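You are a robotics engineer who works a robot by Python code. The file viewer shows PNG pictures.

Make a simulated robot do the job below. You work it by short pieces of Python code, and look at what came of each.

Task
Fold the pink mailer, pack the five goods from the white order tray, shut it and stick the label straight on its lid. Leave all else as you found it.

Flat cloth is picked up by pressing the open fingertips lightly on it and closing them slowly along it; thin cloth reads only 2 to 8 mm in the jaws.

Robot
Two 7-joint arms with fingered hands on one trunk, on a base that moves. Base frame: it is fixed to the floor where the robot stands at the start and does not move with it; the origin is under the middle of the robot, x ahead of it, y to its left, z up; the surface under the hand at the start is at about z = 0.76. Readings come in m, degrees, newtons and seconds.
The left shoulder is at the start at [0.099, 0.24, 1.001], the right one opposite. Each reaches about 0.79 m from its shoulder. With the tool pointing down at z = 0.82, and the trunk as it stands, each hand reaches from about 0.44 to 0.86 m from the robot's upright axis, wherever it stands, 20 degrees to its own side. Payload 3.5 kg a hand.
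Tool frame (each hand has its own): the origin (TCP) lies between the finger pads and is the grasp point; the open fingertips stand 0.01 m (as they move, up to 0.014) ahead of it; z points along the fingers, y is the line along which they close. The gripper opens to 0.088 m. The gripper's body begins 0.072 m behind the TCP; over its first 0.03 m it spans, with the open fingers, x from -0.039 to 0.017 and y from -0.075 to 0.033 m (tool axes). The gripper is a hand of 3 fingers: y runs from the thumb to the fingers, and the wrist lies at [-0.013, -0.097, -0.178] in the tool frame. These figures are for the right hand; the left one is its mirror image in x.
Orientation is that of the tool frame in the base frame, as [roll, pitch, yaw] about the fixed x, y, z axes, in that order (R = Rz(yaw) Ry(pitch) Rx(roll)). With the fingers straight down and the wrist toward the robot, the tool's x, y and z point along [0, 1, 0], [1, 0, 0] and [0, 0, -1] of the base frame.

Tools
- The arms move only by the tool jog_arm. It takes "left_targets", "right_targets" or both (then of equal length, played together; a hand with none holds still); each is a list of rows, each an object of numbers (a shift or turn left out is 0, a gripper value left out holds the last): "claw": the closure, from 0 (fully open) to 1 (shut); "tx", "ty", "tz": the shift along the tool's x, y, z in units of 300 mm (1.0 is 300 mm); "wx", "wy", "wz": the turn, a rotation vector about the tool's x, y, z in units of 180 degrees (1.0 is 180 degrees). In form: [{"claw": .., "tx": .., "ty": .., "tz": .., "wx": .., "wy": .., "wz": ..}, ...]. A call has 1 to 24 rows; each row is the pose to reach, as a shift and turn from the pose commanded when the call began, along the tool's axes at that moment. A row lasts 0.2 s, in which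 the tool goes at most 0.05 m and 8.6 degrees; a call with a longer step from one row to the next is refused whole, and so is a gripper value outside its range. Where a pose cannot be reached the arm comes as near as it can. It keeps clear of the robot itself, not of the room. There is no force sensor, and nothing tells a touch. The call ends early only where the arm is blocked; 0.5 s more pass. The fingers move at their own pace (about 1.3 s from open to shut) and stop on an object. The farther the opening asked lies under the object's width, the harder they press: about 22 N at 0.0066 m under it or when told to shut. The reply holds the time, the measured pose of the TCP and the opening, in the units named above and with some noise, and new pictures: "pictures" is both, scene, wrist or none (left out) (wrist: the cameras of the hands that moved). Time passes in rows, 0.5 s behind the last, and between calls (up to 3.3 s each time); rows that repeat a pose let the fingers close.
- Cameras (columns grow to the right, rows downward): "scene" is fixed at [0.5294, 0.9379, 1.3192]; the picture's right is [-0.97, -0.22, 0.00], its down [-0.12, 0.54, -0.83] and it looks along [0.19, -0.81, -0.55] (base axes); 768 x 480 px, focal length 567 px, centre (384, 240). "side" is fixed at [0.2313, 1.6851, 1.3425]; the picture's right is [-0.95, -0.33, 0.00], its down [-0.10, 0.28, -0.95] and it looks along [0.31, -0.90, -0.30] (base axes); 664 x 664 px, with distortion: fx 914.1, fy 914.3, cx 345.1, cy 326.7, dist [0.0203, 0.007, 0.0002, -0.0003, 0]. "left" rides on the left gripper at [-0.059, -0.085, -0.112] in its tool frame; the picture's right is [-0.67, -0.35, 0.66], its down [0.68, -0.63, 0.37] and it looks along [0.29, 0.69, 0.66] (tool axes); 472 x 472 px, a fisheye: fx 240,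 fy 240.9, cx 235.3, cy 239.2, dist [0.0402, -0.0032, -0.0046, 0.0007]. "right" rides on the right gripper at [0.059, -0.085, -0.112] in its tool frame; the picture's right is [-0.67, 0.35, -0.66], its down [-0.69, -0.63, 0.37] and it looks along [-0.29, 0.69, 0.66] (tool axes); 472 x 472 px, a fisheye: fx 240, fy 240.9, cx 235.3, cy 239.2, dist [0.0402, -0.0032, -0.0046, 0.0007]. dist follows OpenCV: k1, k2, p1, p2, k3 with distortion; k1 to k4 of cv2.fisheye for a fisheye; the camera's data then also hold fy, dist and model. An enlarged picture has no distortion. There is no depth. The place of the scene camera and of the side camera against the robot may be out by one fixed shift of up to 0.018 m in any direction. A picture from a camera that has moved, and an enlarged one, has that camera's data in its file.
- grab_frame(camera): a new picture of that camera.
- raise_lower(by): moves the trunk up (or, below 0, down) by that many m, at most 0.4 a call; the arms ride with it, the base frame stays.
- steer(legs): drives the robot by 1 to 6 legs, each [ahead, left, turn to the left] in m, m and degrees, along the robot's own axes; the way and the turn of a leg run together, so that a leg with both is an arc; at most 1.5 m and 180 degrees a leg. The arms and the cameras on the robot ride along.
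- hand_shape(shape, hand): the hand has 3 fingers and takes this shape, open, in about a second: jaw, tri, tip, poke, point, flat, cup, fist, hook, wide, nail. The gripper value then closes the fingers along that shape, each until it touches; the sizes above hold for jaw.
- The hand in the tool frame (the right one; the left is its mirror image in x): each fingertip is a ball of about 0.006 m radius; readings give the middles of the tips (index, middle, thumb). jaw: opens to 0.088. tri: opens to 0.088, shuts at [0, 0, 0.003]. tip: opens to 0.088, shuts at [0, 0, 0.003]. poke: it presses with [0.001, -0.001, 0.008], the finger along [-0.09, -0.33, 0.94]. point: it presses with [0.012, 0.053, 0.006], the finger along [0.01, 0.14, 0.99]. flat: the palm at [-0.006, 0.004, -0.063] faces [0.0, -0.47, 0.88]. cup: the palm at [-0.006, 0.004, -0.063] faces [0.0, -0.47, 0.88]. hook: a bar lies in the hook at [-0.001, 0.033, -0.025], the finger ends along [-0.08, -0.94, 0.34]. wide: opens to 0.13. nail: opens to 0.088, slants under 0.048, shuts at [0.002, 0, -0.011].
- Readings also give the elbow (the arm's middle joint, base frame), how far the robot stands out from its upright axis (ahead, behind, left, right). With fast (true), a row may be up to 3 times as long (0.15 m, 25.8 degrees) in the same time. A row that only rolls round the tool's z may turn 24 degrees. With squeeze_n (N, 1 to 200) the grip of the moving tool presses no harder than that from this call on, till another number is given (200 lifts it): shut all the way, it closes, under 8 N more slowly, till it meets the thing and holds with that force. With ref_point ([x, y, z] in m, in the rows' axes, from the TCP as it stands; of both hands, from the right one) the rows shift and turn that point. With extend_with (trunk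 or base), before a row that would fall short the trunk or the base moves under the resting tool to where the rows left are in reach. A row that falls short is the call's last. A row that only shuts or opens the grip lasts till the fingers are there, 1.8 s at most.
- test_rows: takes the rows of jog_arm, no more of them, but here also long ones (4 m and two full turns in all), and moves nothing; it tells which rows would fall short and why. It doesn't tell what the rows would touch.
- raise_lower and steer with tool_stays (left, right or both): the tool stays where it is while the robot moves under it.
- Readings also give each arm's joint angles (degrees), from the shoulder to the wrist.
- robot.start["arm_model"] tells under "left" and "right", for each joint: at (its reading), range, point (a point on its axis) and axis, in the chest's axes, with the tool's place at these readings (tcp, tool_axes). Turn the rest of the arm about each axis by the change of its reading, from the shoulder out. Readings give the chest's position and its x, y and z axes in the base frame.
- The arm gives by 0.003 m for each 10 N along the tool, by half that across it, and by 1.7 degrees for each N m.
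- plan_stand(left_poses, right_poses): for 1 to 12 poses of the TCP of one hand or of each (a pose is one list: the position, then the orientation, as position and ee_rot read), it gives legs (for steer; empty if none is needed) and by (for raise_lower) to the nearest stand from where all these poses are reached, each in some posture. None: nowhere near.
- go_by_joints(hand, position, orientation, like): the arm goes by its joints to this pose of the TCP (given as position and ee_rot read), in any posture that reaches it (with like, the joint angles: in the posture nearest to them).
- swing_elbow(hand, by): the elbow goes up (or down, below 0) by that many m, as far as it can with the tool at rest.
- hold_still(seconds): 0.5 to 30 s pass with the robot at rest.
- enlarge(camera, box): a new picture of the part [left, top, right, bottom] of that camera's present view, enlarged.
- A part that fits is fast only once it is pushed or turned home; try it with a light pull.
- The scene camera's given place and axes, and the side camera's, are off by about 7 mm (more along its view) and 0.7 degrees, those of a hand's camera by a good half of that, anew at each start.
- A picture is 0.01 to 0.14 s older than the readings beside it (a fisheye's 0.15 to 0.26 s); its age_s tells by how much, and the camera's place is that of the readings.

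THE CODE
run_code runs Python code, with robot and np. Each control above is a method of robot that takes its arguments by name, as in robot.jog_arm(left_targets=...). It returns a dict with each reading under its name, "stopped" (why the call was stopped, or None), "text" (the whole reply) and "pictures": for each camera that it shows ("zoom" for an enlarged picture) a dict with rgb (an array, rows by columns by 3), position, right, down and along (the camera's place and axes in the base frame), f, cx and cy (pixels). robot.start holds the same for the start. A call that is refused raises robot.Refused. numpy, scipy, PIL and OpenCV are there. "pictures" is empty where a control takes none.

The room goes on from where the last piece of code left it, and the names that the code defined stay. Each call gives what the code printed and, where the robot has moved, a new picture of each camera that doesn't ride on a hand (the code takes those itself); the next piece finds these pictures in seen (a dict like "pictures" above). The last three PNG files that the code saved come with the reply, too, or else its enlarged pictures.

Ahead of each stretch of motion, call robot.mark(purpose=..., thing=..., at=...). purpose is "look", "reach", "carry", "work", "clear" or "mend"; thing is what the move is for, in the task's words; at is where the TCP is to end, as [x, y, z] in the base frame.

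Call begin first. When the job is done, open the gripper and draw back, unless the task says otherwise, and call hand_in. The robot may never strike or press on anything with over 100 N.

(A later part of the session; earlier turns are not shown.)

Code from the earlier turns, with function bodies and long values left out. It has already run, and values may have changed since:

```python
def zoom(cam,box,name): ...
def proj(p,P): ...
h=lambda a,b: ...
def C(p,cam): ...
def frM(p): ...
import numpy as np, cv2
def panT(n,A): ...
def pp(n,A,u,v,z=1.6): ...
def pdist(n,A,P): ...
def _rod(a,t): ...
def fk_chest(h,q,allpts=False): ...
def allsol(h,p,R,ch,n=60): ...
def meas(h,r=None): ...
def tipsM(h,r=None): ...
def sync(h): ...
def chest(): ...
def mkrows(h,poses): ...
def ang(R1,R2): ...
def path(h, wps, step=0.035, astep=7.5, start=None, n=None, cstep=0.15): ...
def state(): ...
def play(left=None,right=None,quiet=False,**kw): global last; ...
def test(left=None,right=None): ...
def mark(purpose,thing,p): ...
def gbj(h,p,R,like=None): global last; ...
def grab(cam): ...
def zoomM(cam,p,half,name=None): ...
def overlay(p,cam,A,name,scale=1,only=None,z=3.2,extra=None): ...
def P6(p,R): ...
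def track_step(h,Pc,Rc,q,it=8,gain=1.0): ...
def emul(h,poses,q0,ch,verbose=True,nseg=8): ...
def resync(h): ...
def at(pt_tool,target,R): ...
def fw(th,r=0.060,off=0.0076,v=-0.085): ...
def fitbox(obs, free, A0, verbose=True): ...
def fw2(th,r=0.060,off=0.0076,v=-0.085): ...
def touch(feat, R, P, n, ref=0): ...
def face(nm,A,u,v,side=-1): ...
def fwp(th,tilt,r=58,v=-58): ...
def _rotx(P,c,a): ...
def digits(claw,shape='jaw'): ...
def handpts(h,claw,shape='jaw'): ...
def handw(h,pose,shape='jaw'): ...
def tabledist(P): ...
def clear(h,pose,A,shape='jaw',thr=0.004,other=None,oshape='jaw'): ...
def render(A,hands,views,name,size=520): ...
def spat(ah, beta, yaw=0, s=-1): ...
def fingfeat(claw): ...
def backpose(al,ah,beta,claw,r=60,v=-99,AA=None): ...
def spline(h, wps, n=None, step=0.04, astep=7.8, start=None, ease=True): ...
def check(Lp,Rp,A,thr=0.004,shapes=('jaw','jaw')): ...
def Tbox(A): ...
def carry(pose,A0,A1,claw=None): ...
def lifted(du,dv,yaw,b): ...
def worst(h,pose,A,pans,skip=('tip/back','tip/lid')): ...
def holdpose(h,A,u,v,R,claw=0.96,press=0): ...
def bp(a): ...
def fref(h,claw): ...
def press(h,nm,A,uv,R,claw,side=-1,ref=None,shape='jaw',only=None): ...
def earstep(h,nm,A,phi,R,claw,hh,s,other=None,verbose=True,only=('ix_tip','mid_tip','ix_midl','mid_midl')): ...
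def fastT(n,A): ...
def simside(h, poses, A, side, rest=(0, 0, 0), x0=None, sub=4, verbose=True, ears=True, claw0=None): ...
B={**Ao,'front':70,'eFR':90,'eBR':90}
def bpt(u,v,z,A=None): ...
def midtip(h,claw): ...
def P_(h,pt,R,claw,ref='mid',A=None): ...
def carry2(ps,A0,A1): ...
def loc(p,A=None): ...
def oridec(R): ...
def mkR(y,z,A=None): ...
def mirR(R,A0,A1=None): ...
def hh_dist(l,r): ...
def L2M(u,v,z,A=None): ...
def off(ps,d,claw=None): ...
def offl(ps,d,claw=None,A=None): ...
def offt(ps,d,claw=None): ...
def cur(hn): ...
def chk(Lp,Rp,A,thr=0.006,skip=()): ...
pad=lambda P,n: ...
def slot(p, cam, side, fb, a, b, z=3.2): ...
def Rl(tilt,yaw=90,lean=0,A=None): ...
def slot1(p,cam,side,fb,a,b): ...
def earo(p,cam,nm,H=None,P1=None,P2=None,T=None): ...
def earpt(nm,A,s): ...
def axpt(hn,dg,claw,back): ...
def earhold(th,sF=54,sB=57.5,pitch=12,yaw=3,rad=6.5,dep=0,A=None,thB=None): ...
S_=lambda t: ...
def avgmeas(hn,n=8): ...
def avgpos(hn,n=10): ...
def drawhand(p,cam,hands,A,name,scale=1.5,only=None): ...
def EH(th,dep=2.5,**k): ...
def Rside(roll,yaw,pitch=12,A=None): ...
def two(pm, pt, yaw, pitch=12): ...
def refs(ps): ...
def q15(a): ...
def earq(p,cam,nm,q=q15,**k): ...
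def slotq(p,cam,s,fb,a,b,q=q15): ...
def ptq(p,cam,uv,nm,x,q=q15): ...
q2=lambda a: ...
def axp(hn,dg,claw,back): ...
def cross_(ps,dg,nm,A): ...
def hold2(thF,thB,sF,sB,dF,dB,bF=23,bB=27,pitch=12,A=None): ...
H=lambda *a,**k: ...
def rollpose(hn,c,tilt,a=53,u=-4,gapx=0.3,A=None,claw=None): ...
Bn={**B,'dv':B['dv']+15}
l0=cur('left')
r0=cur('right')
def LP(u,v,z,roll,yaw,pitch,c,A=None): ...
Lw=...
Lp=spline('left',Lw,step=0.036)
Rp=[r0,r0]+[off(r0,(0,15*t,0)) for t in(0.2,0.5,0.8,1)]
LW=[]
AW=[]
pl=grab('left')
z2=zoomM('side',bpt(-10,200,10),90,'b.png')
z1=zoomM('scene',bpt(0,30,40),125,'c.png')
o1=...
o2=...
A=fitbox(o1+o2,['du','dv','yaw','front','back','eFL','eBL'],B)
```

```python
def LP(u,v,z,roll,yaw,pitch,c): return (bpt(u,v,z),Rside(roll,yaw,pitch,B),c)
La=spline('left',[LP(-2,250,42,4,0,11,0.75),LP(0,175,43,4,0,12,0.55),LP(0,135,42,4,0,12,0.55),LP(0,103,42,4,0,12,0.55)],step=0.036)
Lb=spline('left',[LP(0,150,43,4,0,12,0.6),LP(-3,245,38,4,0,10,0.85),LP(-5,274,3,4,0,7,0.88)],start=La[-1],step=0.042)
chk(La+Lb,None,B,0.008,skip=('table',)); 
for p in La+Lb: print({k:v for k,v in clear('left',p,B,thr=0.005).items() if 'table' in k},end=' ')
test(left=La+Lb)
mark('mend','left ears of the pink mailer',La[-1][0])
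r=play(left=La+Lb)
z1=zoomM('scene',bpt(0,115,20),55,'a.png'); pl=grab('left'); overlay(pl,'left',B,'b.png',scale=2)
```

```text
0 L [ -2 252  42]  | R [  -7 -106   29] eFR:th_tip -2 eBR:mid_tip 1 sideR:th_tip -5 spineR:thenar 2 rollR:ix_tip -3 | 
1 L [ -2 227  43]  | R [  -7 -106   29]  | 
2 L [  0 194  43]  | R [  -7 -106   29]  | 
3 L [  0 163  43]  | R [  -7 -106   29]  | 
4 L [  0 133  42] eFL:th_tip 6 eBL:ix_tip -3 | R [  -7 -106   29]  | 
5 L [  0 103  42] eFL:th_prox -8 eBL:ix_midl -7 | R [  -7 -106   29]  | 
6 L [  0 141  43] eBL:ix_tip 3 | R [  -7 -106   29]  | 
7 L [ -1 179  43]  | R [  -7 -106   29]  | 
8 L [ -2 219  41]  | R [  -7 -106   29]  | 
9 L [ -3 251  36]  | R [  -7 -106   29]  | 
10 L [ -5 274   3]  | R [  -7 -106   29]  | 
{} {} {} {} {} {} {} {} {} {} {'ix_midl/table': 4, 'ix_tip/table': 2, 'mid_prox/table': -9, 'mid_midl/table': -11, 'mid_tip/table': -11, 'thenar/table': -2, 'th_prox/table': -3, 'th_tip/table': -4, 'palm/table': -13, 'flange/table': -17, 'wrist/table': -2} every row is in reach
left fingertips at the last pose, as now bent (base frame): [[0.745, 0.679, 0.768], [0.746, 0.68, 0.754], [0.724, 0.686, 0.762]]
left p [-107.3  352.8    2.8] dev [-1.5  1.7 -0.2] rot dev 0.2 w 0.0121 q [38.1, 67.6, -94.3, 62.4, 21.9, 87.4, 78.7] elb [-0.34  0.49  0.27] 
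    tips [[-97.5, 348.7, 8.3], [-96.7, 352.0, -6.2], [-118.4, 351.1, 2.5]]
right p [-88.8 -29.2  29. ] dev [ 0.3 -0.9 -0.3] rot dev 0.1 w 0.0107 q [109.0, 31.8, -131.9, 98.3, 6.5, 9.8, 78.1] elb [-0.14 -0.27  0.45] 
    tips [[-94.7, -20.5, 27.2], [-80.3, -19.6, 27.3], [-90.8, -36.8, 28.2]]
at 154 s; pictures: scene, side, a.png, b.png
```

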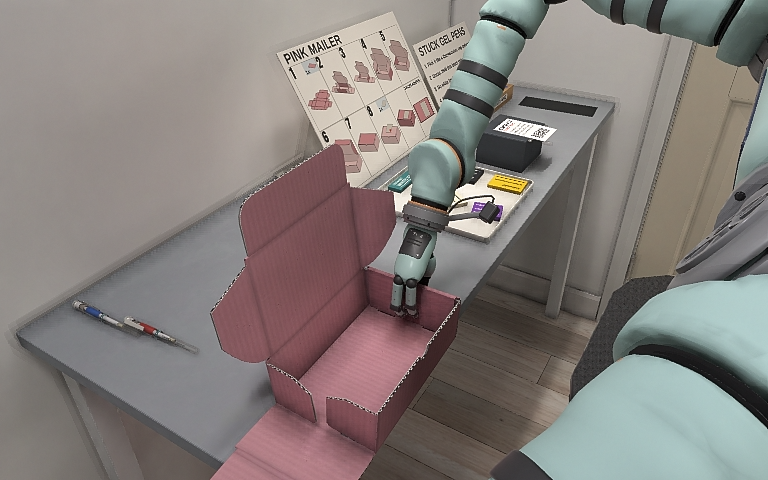

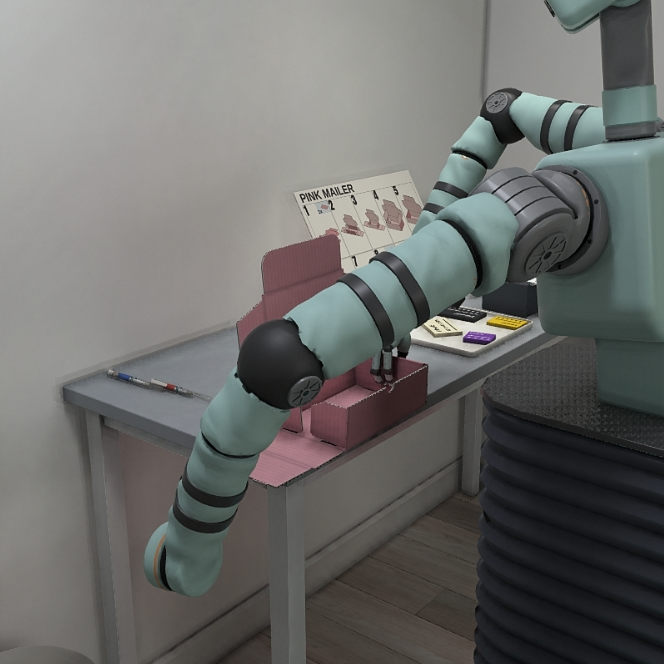

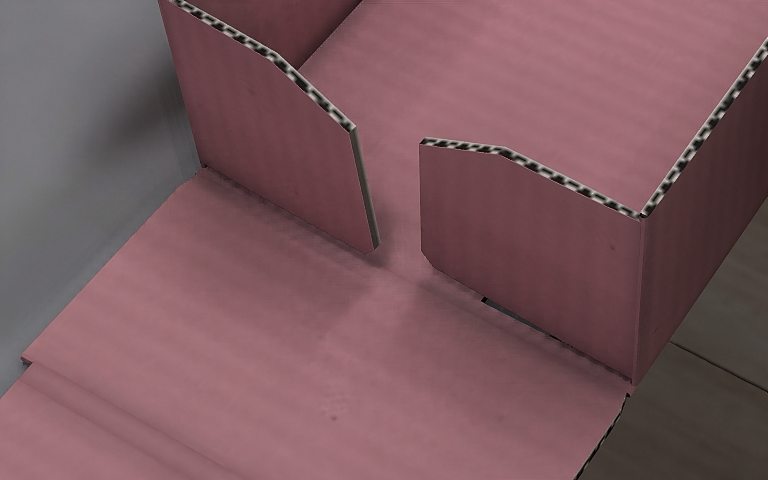

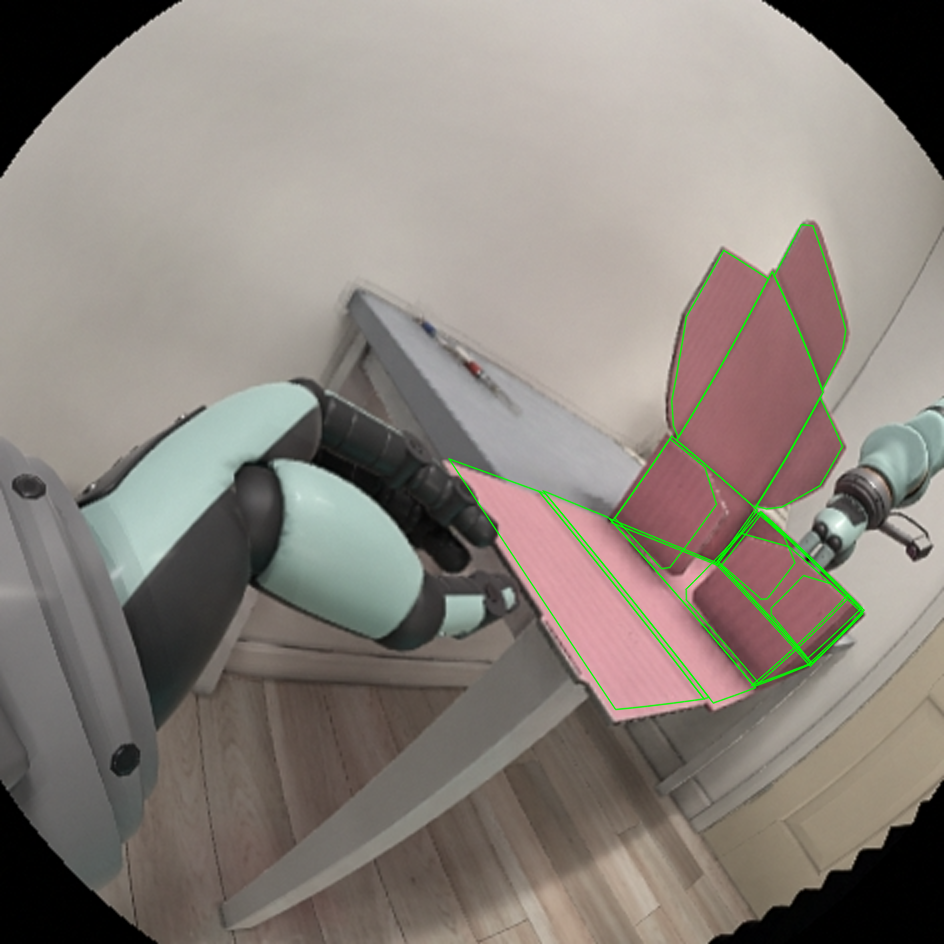

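```python
B.update(eFL=91,eBL=89,dv=77,front=87.3)
LW=[];AW=[]
for sd,c,a,roll,pit,cl in((15,3,44,8,8,0.88),(32,8,44,22,14,0.85),(50,13,46,42,26,0.75),(67,17,48,63,40,0.6),(81,21,50,80,53,0.45),(88,28,53,90,62,0.38)):
    A={**B,'sideL':sd,'spineL':c/2,'rollL':c/2}; R=Rside(roll,0,pit,B)
    ps,part,lc=press('left','rollL',A,(0,186.5+a),R,cl,ref=fref('left',cl)); LW.append(ps); AW.append(A)
Lp=spline('left',[LP(-6,260,-19,3,0,6,0.88),LP(-9,234,-20,3,0,6,0.88)],step=0.022)
Lq=spline('left',LW,start=Lp[-1],step=0.02,astep=7.5)
print(len(Lp),len(Lq)); 
for p in Lq: print(np.round(loc(p[0])),end=' ')
test(left=Lp+Lq)
```

```text
3 16
[-10. 234.  -1.] [-11. 234.  18.] [-12. 231.  37.] [-12. 223.  54.] [-13. 216.  66.] [-13. 209.  76.] [-14. 201.  85.] [-14. 194.  91.] [-14. 186.  97.] [-13. 178. 101.] [-13. 170. 105.] [-11. 162. 108.] [-10. 153. 110.] [ -7. 145. 112.] [ -5. 136. 114.] [ -2. 126. 116.] every row is in reach
left fingertips at the last pose, as now bent (base frame): [[0.685, 0.535, 0.878], [0.698, 0.531, 0.878], [0.695, 0.552, 0.869]]
at 154 s; pictures: scene, side
```

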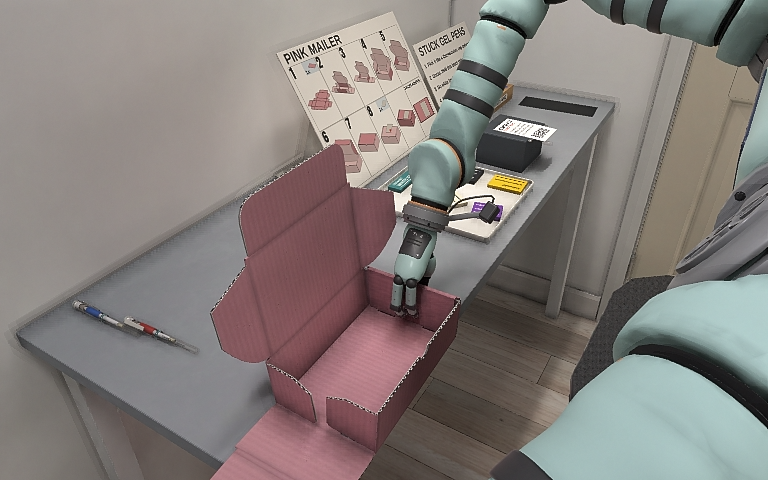

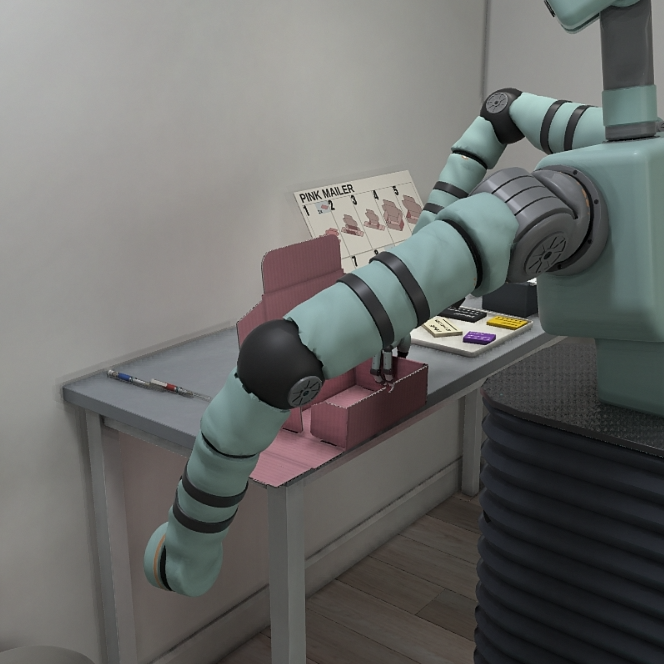

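```python
mark('work','left side wall of the pink mailer',Lq[-1][0])
r=play(left=Lp+Lq[:14])
A=AW[4]
z1=zoomM('scene',bpt(0,50,60),130,'a.png'); drawhand(z1,'scene',[],A,'a.png',only=['front','sideL','rollL','base'])
pl=grab('left'); pr=grab('right'); overlay(pl,'left',A,'b.png',scale=2,only=['front','sideL','rollL']); overlay(pr,'right',A,'c.png',scale=2,only=['front','sideL','rollL','eFL','eBL'])
```

```text
left p [-100.9  220.7  111.1] dev [ 0.9 -0.4 -0.7] rot dev 0.2 w 0.0485 q [58.2, 83.6, -84.8, 101.0, -7.2, 54.8, 44.8] elb [-0.32  0.5   0.37] 
    tips [[-98.6, 193.5, 128.2], [-84.9, 197.3, 126.4], [-107.2, 243.0, 89.8]]
right p [-88.7 -29.2  28.7] dev [ 0.4 -0.8 -0.6] rot dev 0.1 w 0.0109 q [108.8, 31.9, -131.7, 98.3, 6.3, 9.9, 77.8] elb [-0.14 -0.27  0.45] 
    tips [[-92.8, -19.9, 26.2], [-80.3, -19.2, 27.1], [-89.4, -37.2, 27.6]]
at 158 s; pictures: scene, side, a.png, b.png, c.png
```

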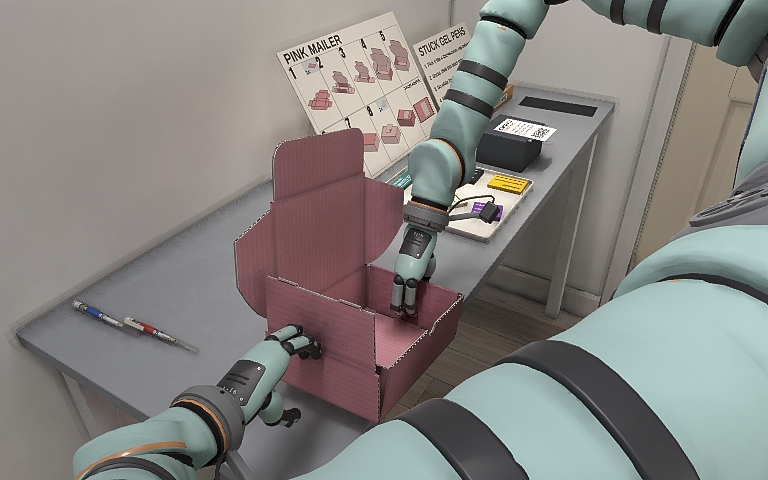

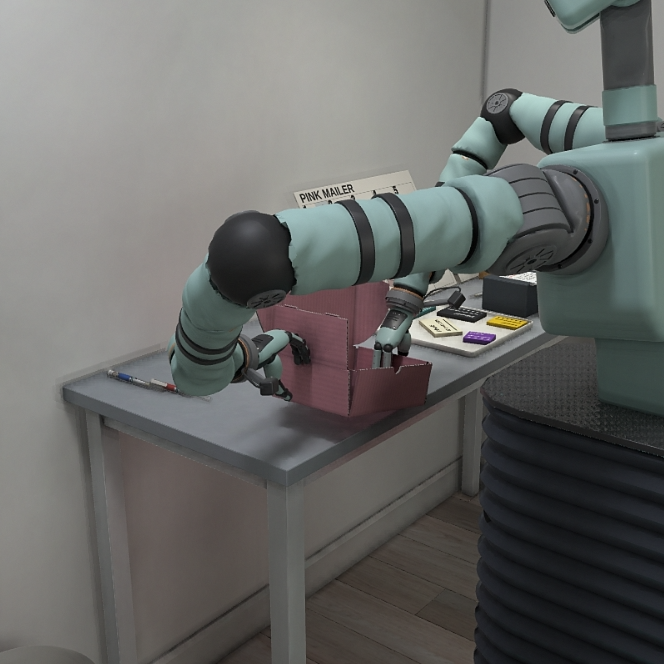

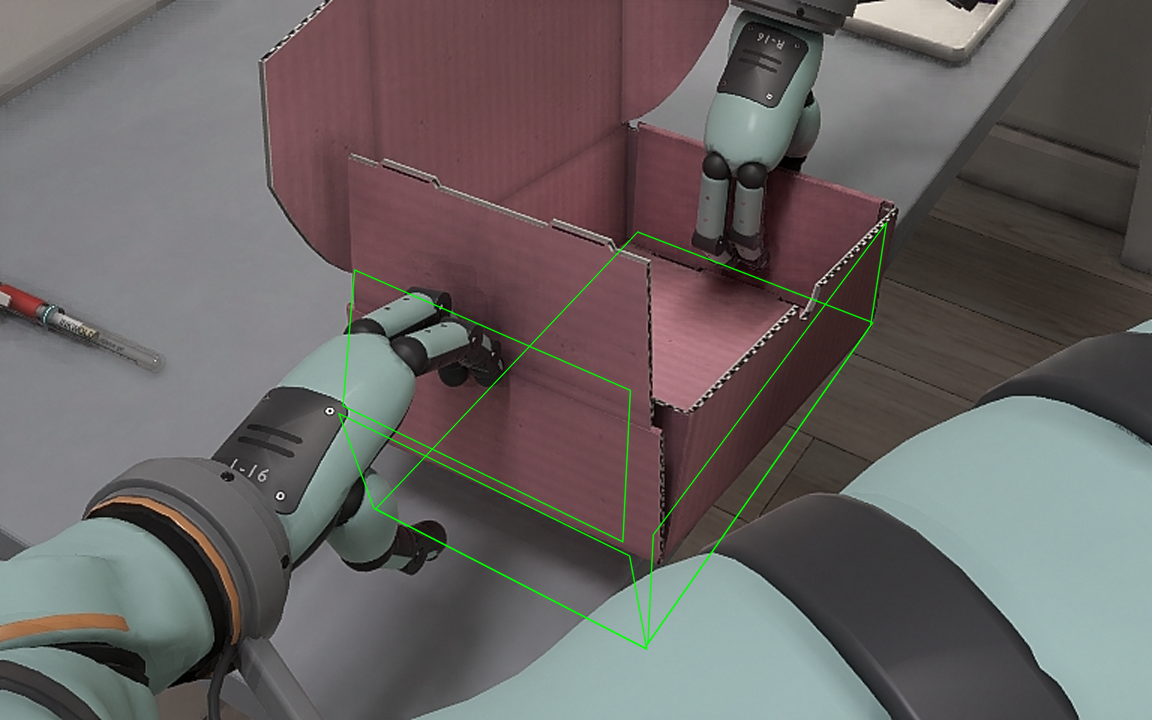

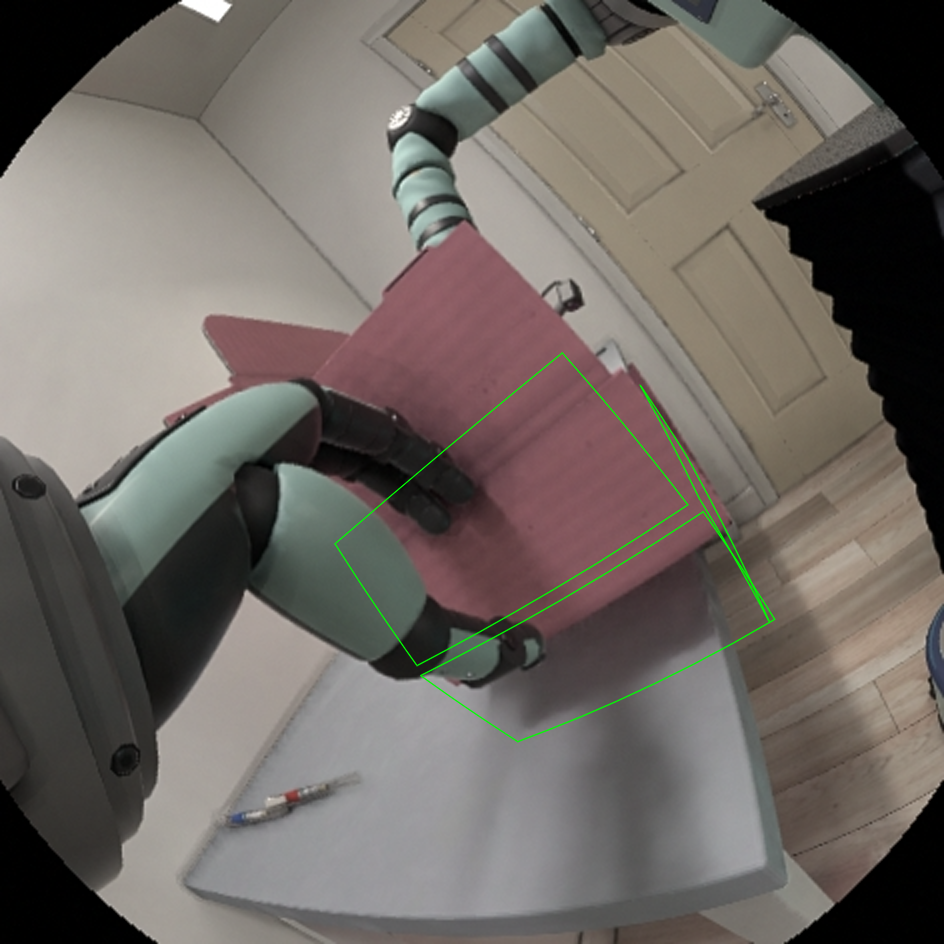

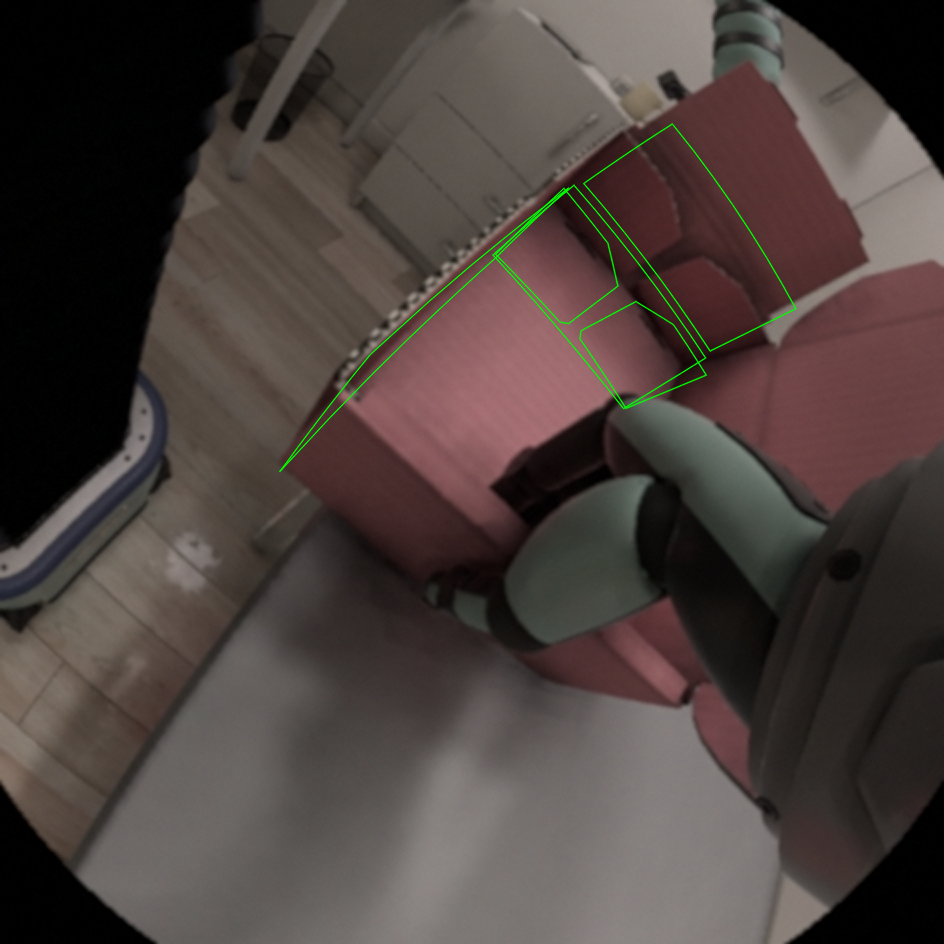

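```python
z2=zoomM('side',bpt(0,10,70),125,'b.png')
o1=ptq(z1,'scene',(351,155),'rollL',(64,253,1.6))+ptq(z1,'scene',(650,261),'rollL',(-64,253,1.6))+ptq(z1,'scene',(661,430),'sideL',(-71,180.5,1.6))+ptq(z1,'scene',(349,305),'sideL',(71,180.5,1.6))+earq(z1,'scene','eFL',H=(687,411))+ptq(z1,'scene',(663,560),'base',(-70,110.5,1.6))+ptq(z1,'scene',(893,205),'sideR',(-71,-180.5,0))+ptq(z1,'scene',(640,123),'sideR',(71,-180.5,0))+ptq(z1,'scene',(873,318),'base',(-70,-110.5,1.6))
o2=[(pl,'left',h(465,222),'rollL',(-64,253,0)),(pl,'left',h(625,372),'sideL',(-71,180.5,0)),(pl,'left',h(720,540),'base',(-70,110.5,0)),(pr,'right',h(750,64),'rollL',(-64,253,3.2)),(pr,'right',h(869,260),'rollL',(64,253,3.2))]
A=fitbox(o1+o2,['du','dv','yaw','dz','rollb','pitch','sideL','rollL'],{**B,'rollb':12,'dz':25,'sideL':75,'spineL':3,'rollL':3})
drawhand(z2,'side',[('left',cur('left')),('right',cur('right'))],A,'b.png',only=['front','sideL','rollL','base'])
print(clear('right',cur('right'),A,thr=0.006)); print(clear('left',cur('left'),A,thr=0.006))
z3=zoomM('side',bpt(0,-108,60),45,'a.png'); z4=zoom('right',[200,220,380,400],'c.png')
```

```text
{'du': -88.9, 'dv': 78.1, 'yaw': 4.5, 'front': 87.3, 'eFL': 91, 'eFR': 90, 'back': 85.0, 'dz': 25.5, 'pitch': 0.4, 'lid': -2.5, 'eBL': 89, 'wingR': 33, 'wingL': 0, 'eBR': 90, 'sideR': 90, 'spineR': 90, 'rollR': 90, 'rollb': 13.9, 'sideL': 77.0, 'spineL': 3, 'rollL': 1.3} [ 1.6  1.2 -0.8  1.8 -0.7  0.9  1.3 -0.3  1.1  1.1 -3.  -0.5 -0.3 -3.3  1.3 -2.  -3.6  4.1  0.3  2.1 -3.2  0.   3.2 -7.2 -0.4 -1.4  0.8  2.7]
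{'ix_tip/eFR': 2, 'mid_tip/eFR': 4, 'th_prox/eFR': -8, 'th_tip/eFR': -6, 'mid_tip/eBR': 4, 'ix_tip/sideR': 5, 'mid_tip/sideR': 6, 'thenar/sideR': 1, 'th_prox/sideR': -7, 'th_tip/sideR': -6, 'thenar/spineR': -2, 'th_prox/spineR': -6, 'ix_tip/rollR': -1, 'mid_tip/rollR': 0, 'thenar/rollR': 0, 'th_prox/rollR': -8, 'th_tip/rollR': -4}
{'ix_tip/sideL': 6, 'ix_tip/spineL': 5, 'mid_tip/spineL': 6, 'ix_tip/rollL': 6}
at 158 s; pictures: b.png, a.png, c.png
```

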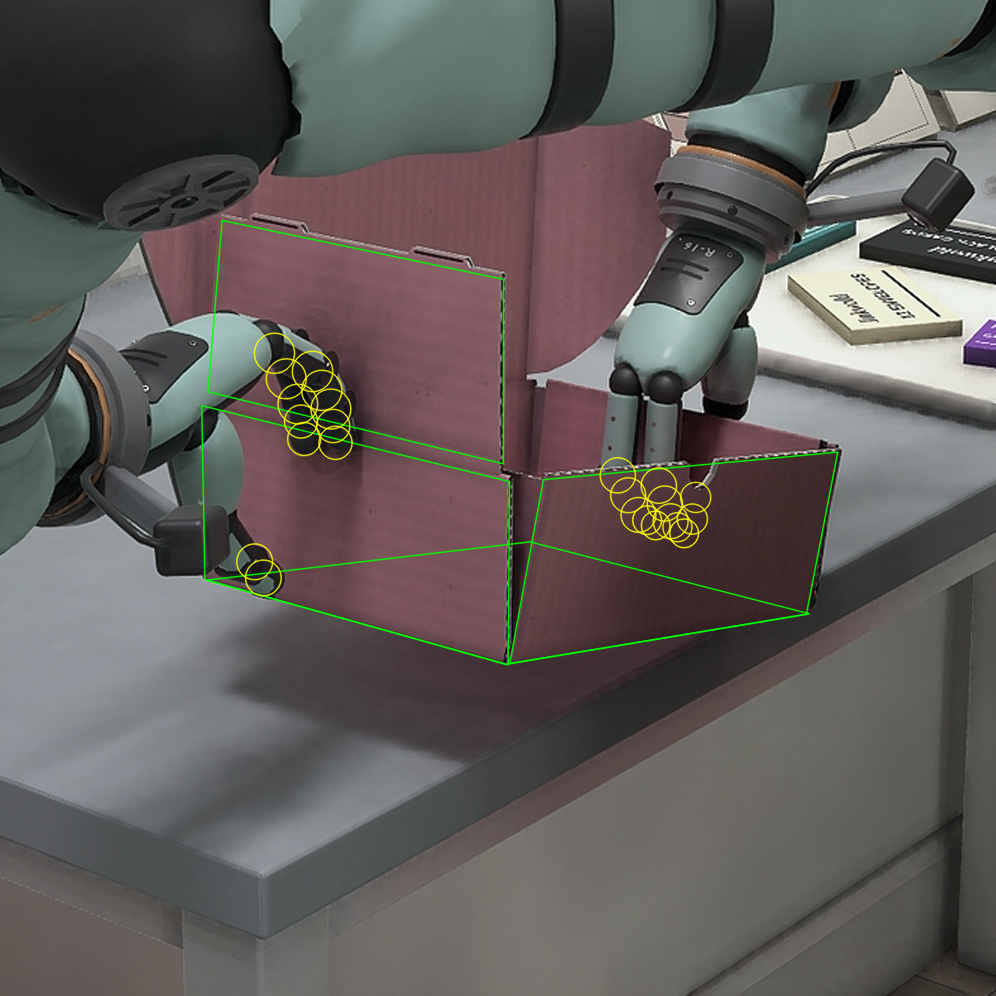

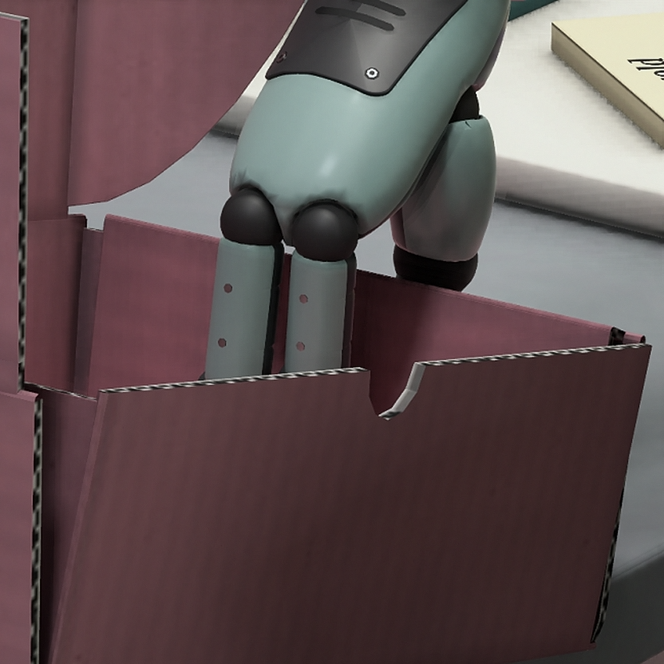

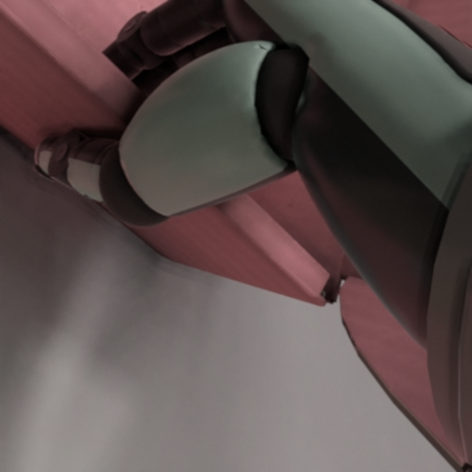

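```python
B.update(du=-88.8,dv=77,yaw=4.0,sideL=85,spineL=6,rollL=6)
r0=cur('right'); print(np.round(r0[0]*1000,1))
R_=r0[1]
Rp=[(r0[0]+np.array([0,0.002,-0.001]),R_,0.7),(r0[0]+np.array([0,0.004,-0.004]),R_,0.5),(r0[0]+np.array([0,0.005,-0.008]),R_,0.35),(r0[0]+np.array([0,0.005,-0.012]),R_,0.3),(r0[0]+np.array([0,0.005,-0.016]),R_,0.3),(np.r_[r0[0][:2]+[0,0.005],0.009],R_,0.3)]
print(clear('right',Rp[-1],B,thr=0.005)); test(right=Rp)
mark('mend','base of the pink mailer',Rp[-1][0])
r=play(right=Rp)
z1=zoomM('scene',bpt(0,10,60),130,'a.png'); drawhand(z1,'scene',[],B,'a.png',only=['front','sideL','rollL','base'])
z2=zoomM('side',bpt(0,10,70),125,'b.png'); drawhand(z2,'side',[('left',cur('left'))],B,'b.png',only=['front','sideL','rollL','base'])
pr=grab('right'); overlay(pr,'right',B,'c.png',scale=2,only=['front','sideL','rollL','eFL','eBL'])
```

```text
[-89.1 -28.3  29.3]
{'ix_tip/base': -5, 'mid_tip/base': -5, 'thenar/eFR': 4, 'thenar/sideR': -1, 'thenar/spineR': 0, 'thenar/rollR': 5, 'ix_tip/table': -1, 'mid_tip/table': -2, 'th_tip/table': 3}
every row is in reach
right fingertips at the last pose, as now bent (base frame): [[0.618, 0.338, 0.767], [0.63, 0.335, 0.768], [0.615, 0.321, 0.769]]
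left p [-102.6  220.1  111.7] dev [-0.7 -1.  -0.1] rot dev 0.4 w 0.0483 q [58.1, 83.4, -84.8, 100.8, -7.2, 54.9, 44.8] elb [-0.32  0.5   0.37] 
    tips [[-99.6, 195.6, 127.2], [-86.5, 196.7, 127.1], [-109.0, 242.3, 90.3]]
right p [-87.8 -26.   12.3] dev [ 1.4 -2.7  3.3] rot dev 0.7 w 0.0626 q [105.7, 30.5, -130.8, 95.6, 6.2, 9.5, 77.0] elb [-0.14 -0.27  0.43] 
    tips [[-94.2, 14.2, 7.9], [-80.1, 13.2, 9.0], [-87.3, -64.0, 11.8]]
at 160 s; pictures: scene, side, a.png, b.png, c.png
```

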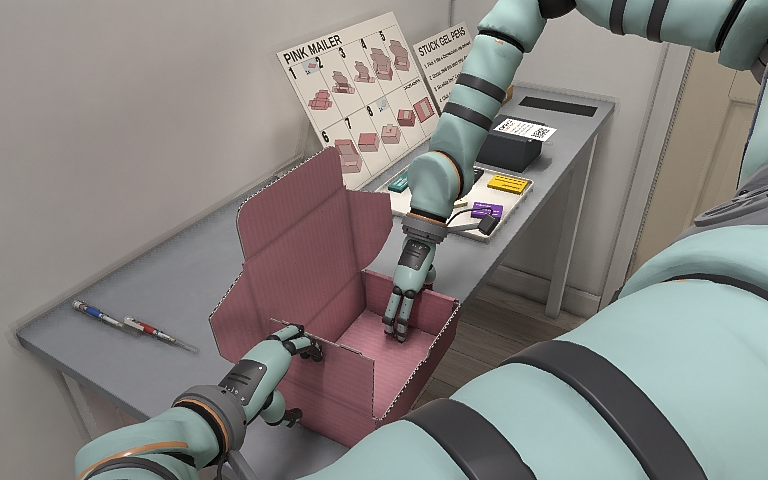

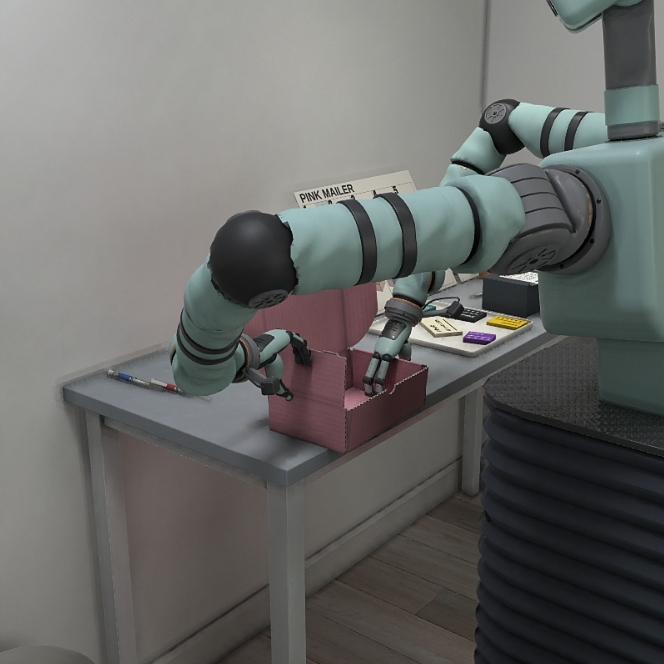

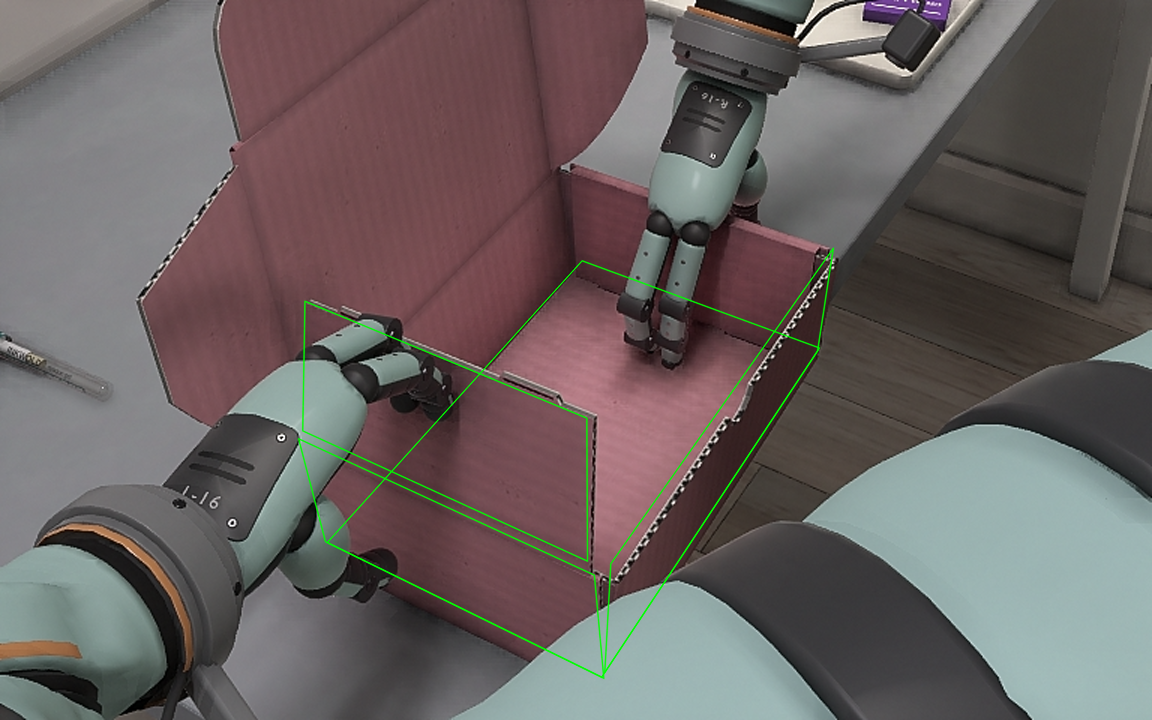

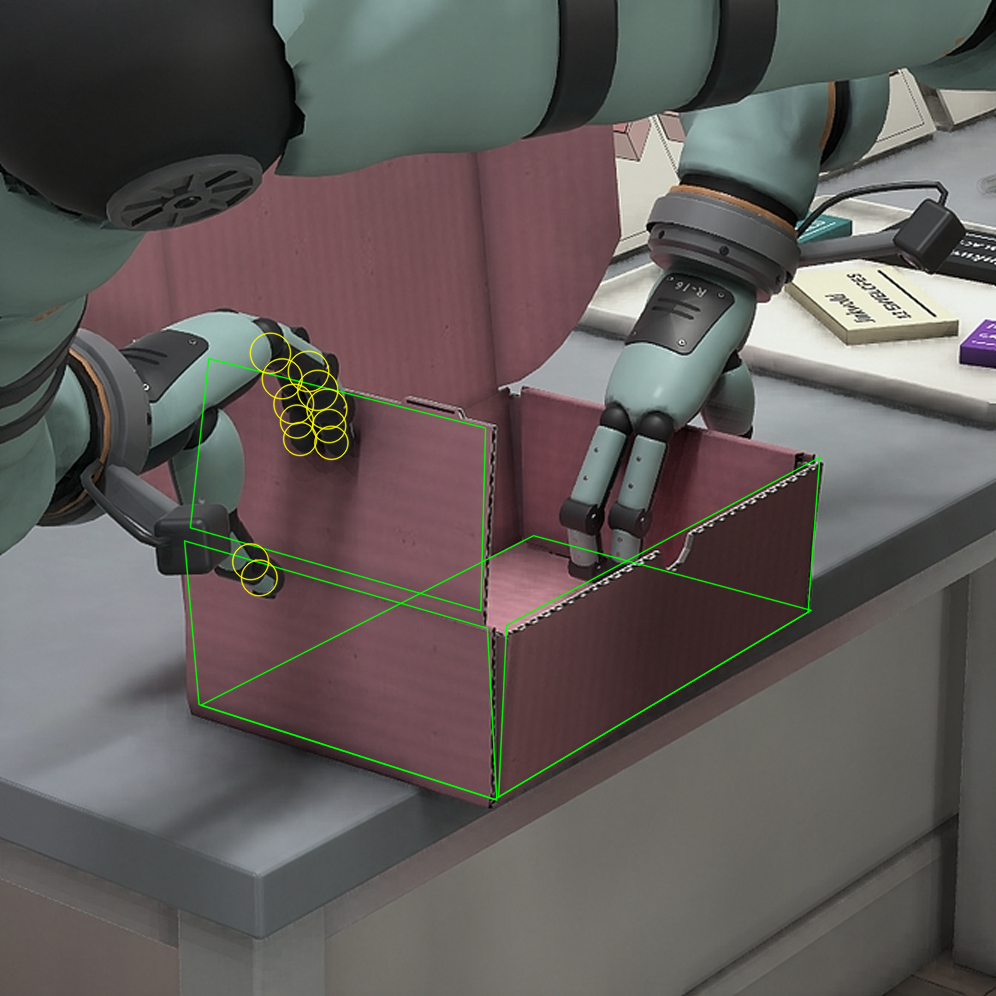

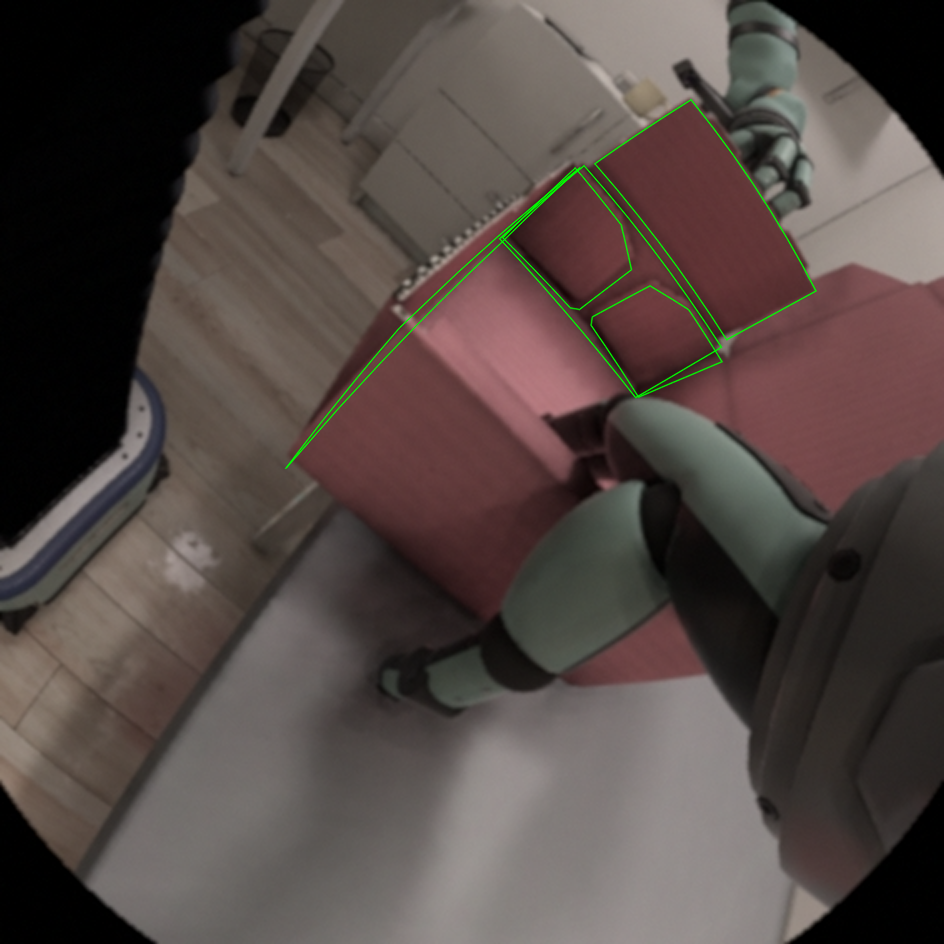

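```python
o1=ptq(z1,'scene',(311,301),'rollL',(64,253,1.6))+ptq(z1,'scene',(596,416),'rollL',(-64,253,1.6))+earq(z1,'scene','eFL',H=(616,581))+ptq(z1,'scene',(832,253),'sideR',(-71,-180.5,0))+ptq(z1,'scene',(574,165),'sideR',(71,-180.5,0))+ptq(z1,'scene',(820,350),'base',(-70,-110.5,1.6))+earq(z1,'scene','eBR',H=(562,171))+earq(z1,'scene','eFR',H=(834,260))
o2=ptq(z2,'side',(494,426),'rollL',(-64,253,1.6))+ptq(z2,'side',(494,630),'sideL',(-71,180.5,1.6))+ptq(z2,'side',(492,805),'base',(-71,110.5,0))+ptq(z2,'side',(191,711),'base',(71,112,0))+earq(z2,'side','eFL',H=(511,633))+earq(z2,'side','eFR',H=(820,462))
A=fitbox(o1+o2,['du','dv','yaw','front','back','sideL','rollL'],B); B.update(A)
l0=cur('left'); D=digits(l0[2]); print(np.round(loc(l0[0]+l0[1]@((D['mid'][3]+D['ix'][3])/2000*[-1,1,1])),1))
LW=[];AW=[]
for c,t,a,cl in((22,33,53,0.4),(35,29,53,0.37),(48,28,52,0.36),(60,28,52,0.36),(72,28,51,0.34),(84,27,51,0.33),(95,24,51,None)):
    p=rollpose('left',c,t,a=a,u=0,claw=cl); A={**B,'sideL':90,'spineL':c/2,'rollL':c/2}; LW.append(p); AW.append(A)
    print(c,np.round(loc(p[0])),round(p[2],2),'thumb',np.round(loc(p[0]+p[1]@axp('left','th',p[2],0))),clear('left',p,A,thr=0.003),hh_dist(p,cur('right')))
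Lq=spline('left',LW,step=0.016,astep=6); print(len(Lq))
Lq2=[rollpose('left',c,t,a=a,u=0) for c,t,a in((106,20,50.5),(117,14.5,50),(128,10,49),(139,6,48),(150,3,47),(160,0.5,46.5))]
for p in Lq2: print(np.round(loc(p[0])),round(p[2],2),hh_dist(p,cur('right')))
test(left=Lq+Lq2)
```

```text
{'du': -91.1, 'dv': 82.3, 'yaw': 4.3, 'front': 85.3, 'eFL': 91, 'eFR': 90, 'back': 84.6, 'dz': 0, 'pitch': 0, 'lid': -2.5, 'eBL': 89, 'wingR': 33, 'wingL': 0, 'eBR': 90, 'sideR': 90, 'spineR': 90, 'rollR': 90, 'sideL': 89.5, 'spineL': 6, 'rollL': 2.5} [ 0.5 -0.2 -0.5  0.2 -0.4 -1.  -0.9 -4.9  1.3 -2.9 -1.7  3.   0.6 -2.3  0.7 -0.6  0.1  0.8 -0.4 -1.1  1.2  3.5  0.2  3.2 -1.   2.2 -0.1  2.8]
[  6.5 114.4 127.1]
22 [ -2. 125. 114.] 0.4 thumb [ -2. 152.  95.] {'ix_tip/rollL': 0, 'mid_tip/rollL': 0} (164, 'mid_tip', 'mid_prox')
35 [ -2. 115. 111.] 0.37 thumb [ -2. 144.  93.] {'ix_tip/rollL': 0, 'mid_tip/rollL': 0} (151, 'mid_tip', 'mid_prox')
48 [ -2. 106. 104.] 0.36 thumb [ -2. 135.  86.] {'ix_tip/rollL': 0, 'mid_tip/rollL': 0} (139, 'mid_tip', 'mid_prox')
60 [-2. 97. 96.] 0.36 thumb [ -2. 127.  78.] {'ix_tip/rollL': 0, 'mid_tip/rollL': 0} (128, 'mid_tip', 'mid_prox')
72 [-2. 93. 86.] 0.34 thumb [ -2. 123.  68.] {'ix_tip/rollL': 0, 'mid_tip/rollL': 0} (119, 'mid_tip', 'mid_prox')
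84 [-2. 89. 75.] 0.33 thumb [ -2. 120.  58.] {'th_tip/sideL': 2, 'ix_tip/rollL': 0, 'mid_tip/rollL': 0} (111, 'mid_tip', 'mid_prox')
95 [-2. 87. 67.] 0.35 thumb [ -2. 118.  52.] {'th_tip/sideL': 0, 'ix_tip/rollL': 0, 'mid_tip/rollL': 0} (105, 'mid_tip', 'mid_prox')
6
[-2. 87. 60.] 0.38 (103, 'mid_tip', 'mid_prox')
[-2. 88. 54.] 0.43 (100, 'mid_midl', 'mid_prox')
[-2. 90. 48.] 0.49 (101, 'mid_midl', 'mid_prox')
[-2. 93. 43.] 0.56 (104, 'mid_midl', 'mid_prox')
[-2. 96. 38.] 0.65 (106, 'mid_prox', 'mid_prox')
[-2. 99. 34.] 0.73 (109, 'mid_prox', 'mid_prox')
every row is in reach
left fingertips at the last pose, as now bent (base frame): [[0.667, 0.498, 0.792], [0.68, 0.493, 0.792], [0.689, 0.555, 0.791]]
at 160 s; pictures: scene, side
```

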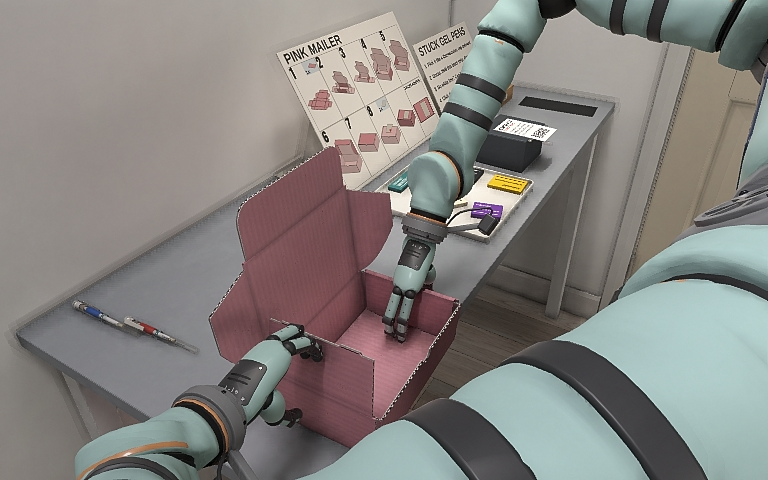

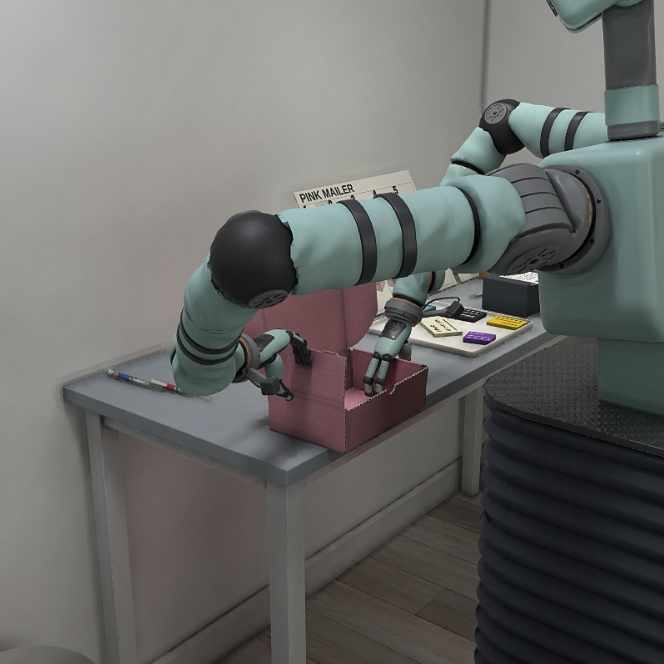

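```python
mark('work','left inner flap of the pink mailer',Lq2[-1][0])
Lq=spline('left',LW,step=0.014,astep=5)
r=play(left=Lq)
A=AW[-1]
z2=zoomM('side',bpt(0,60,50),90,'a.png'); drawhand(z2,'side',[],A,'a.png',only=['front','sideL','rollL'])
z4=zoom('right',[220,50,400,230],'b.png'); drawhand(z4,'right',[],A,'b.png',2,only=['base'])
pl=grab('left'); overlay(pl,'left',A,'c.png',scale=2,only=['front','sideL','rollL'])
```

```text
left p [-99.2 169.1  68.6] dev [0.4 0.1 1.2] rot dev 0.5 w 0.0581 q [69.3, 75.3, -94.3, 104.4, -17.6, 37.6, 56.0] elb [-0.27  0.48  0.37] 
    tips [[-100.5, 135.0, 80.3], [-87.8, 137.4, 80.1], [-102.2, 200.2, 53.0]]
right p [-88.  -23.4  12.5] dev [ 1.1 -0.1  3.5] rot dev 1.1 w 0.0615 q [106.0, 31.0, -130.5, 96.3, 6.3, 9.0, 77.1] elb [-0.14 -0.27  0.43] 
    tips [[-93.9, 12.3, 8.3], [-79.9, 15.3, 7.6], [-87.6, -61.4, 11.8]]
at 162 s; pictures: scene, side, a.png, b.png, c.png
```

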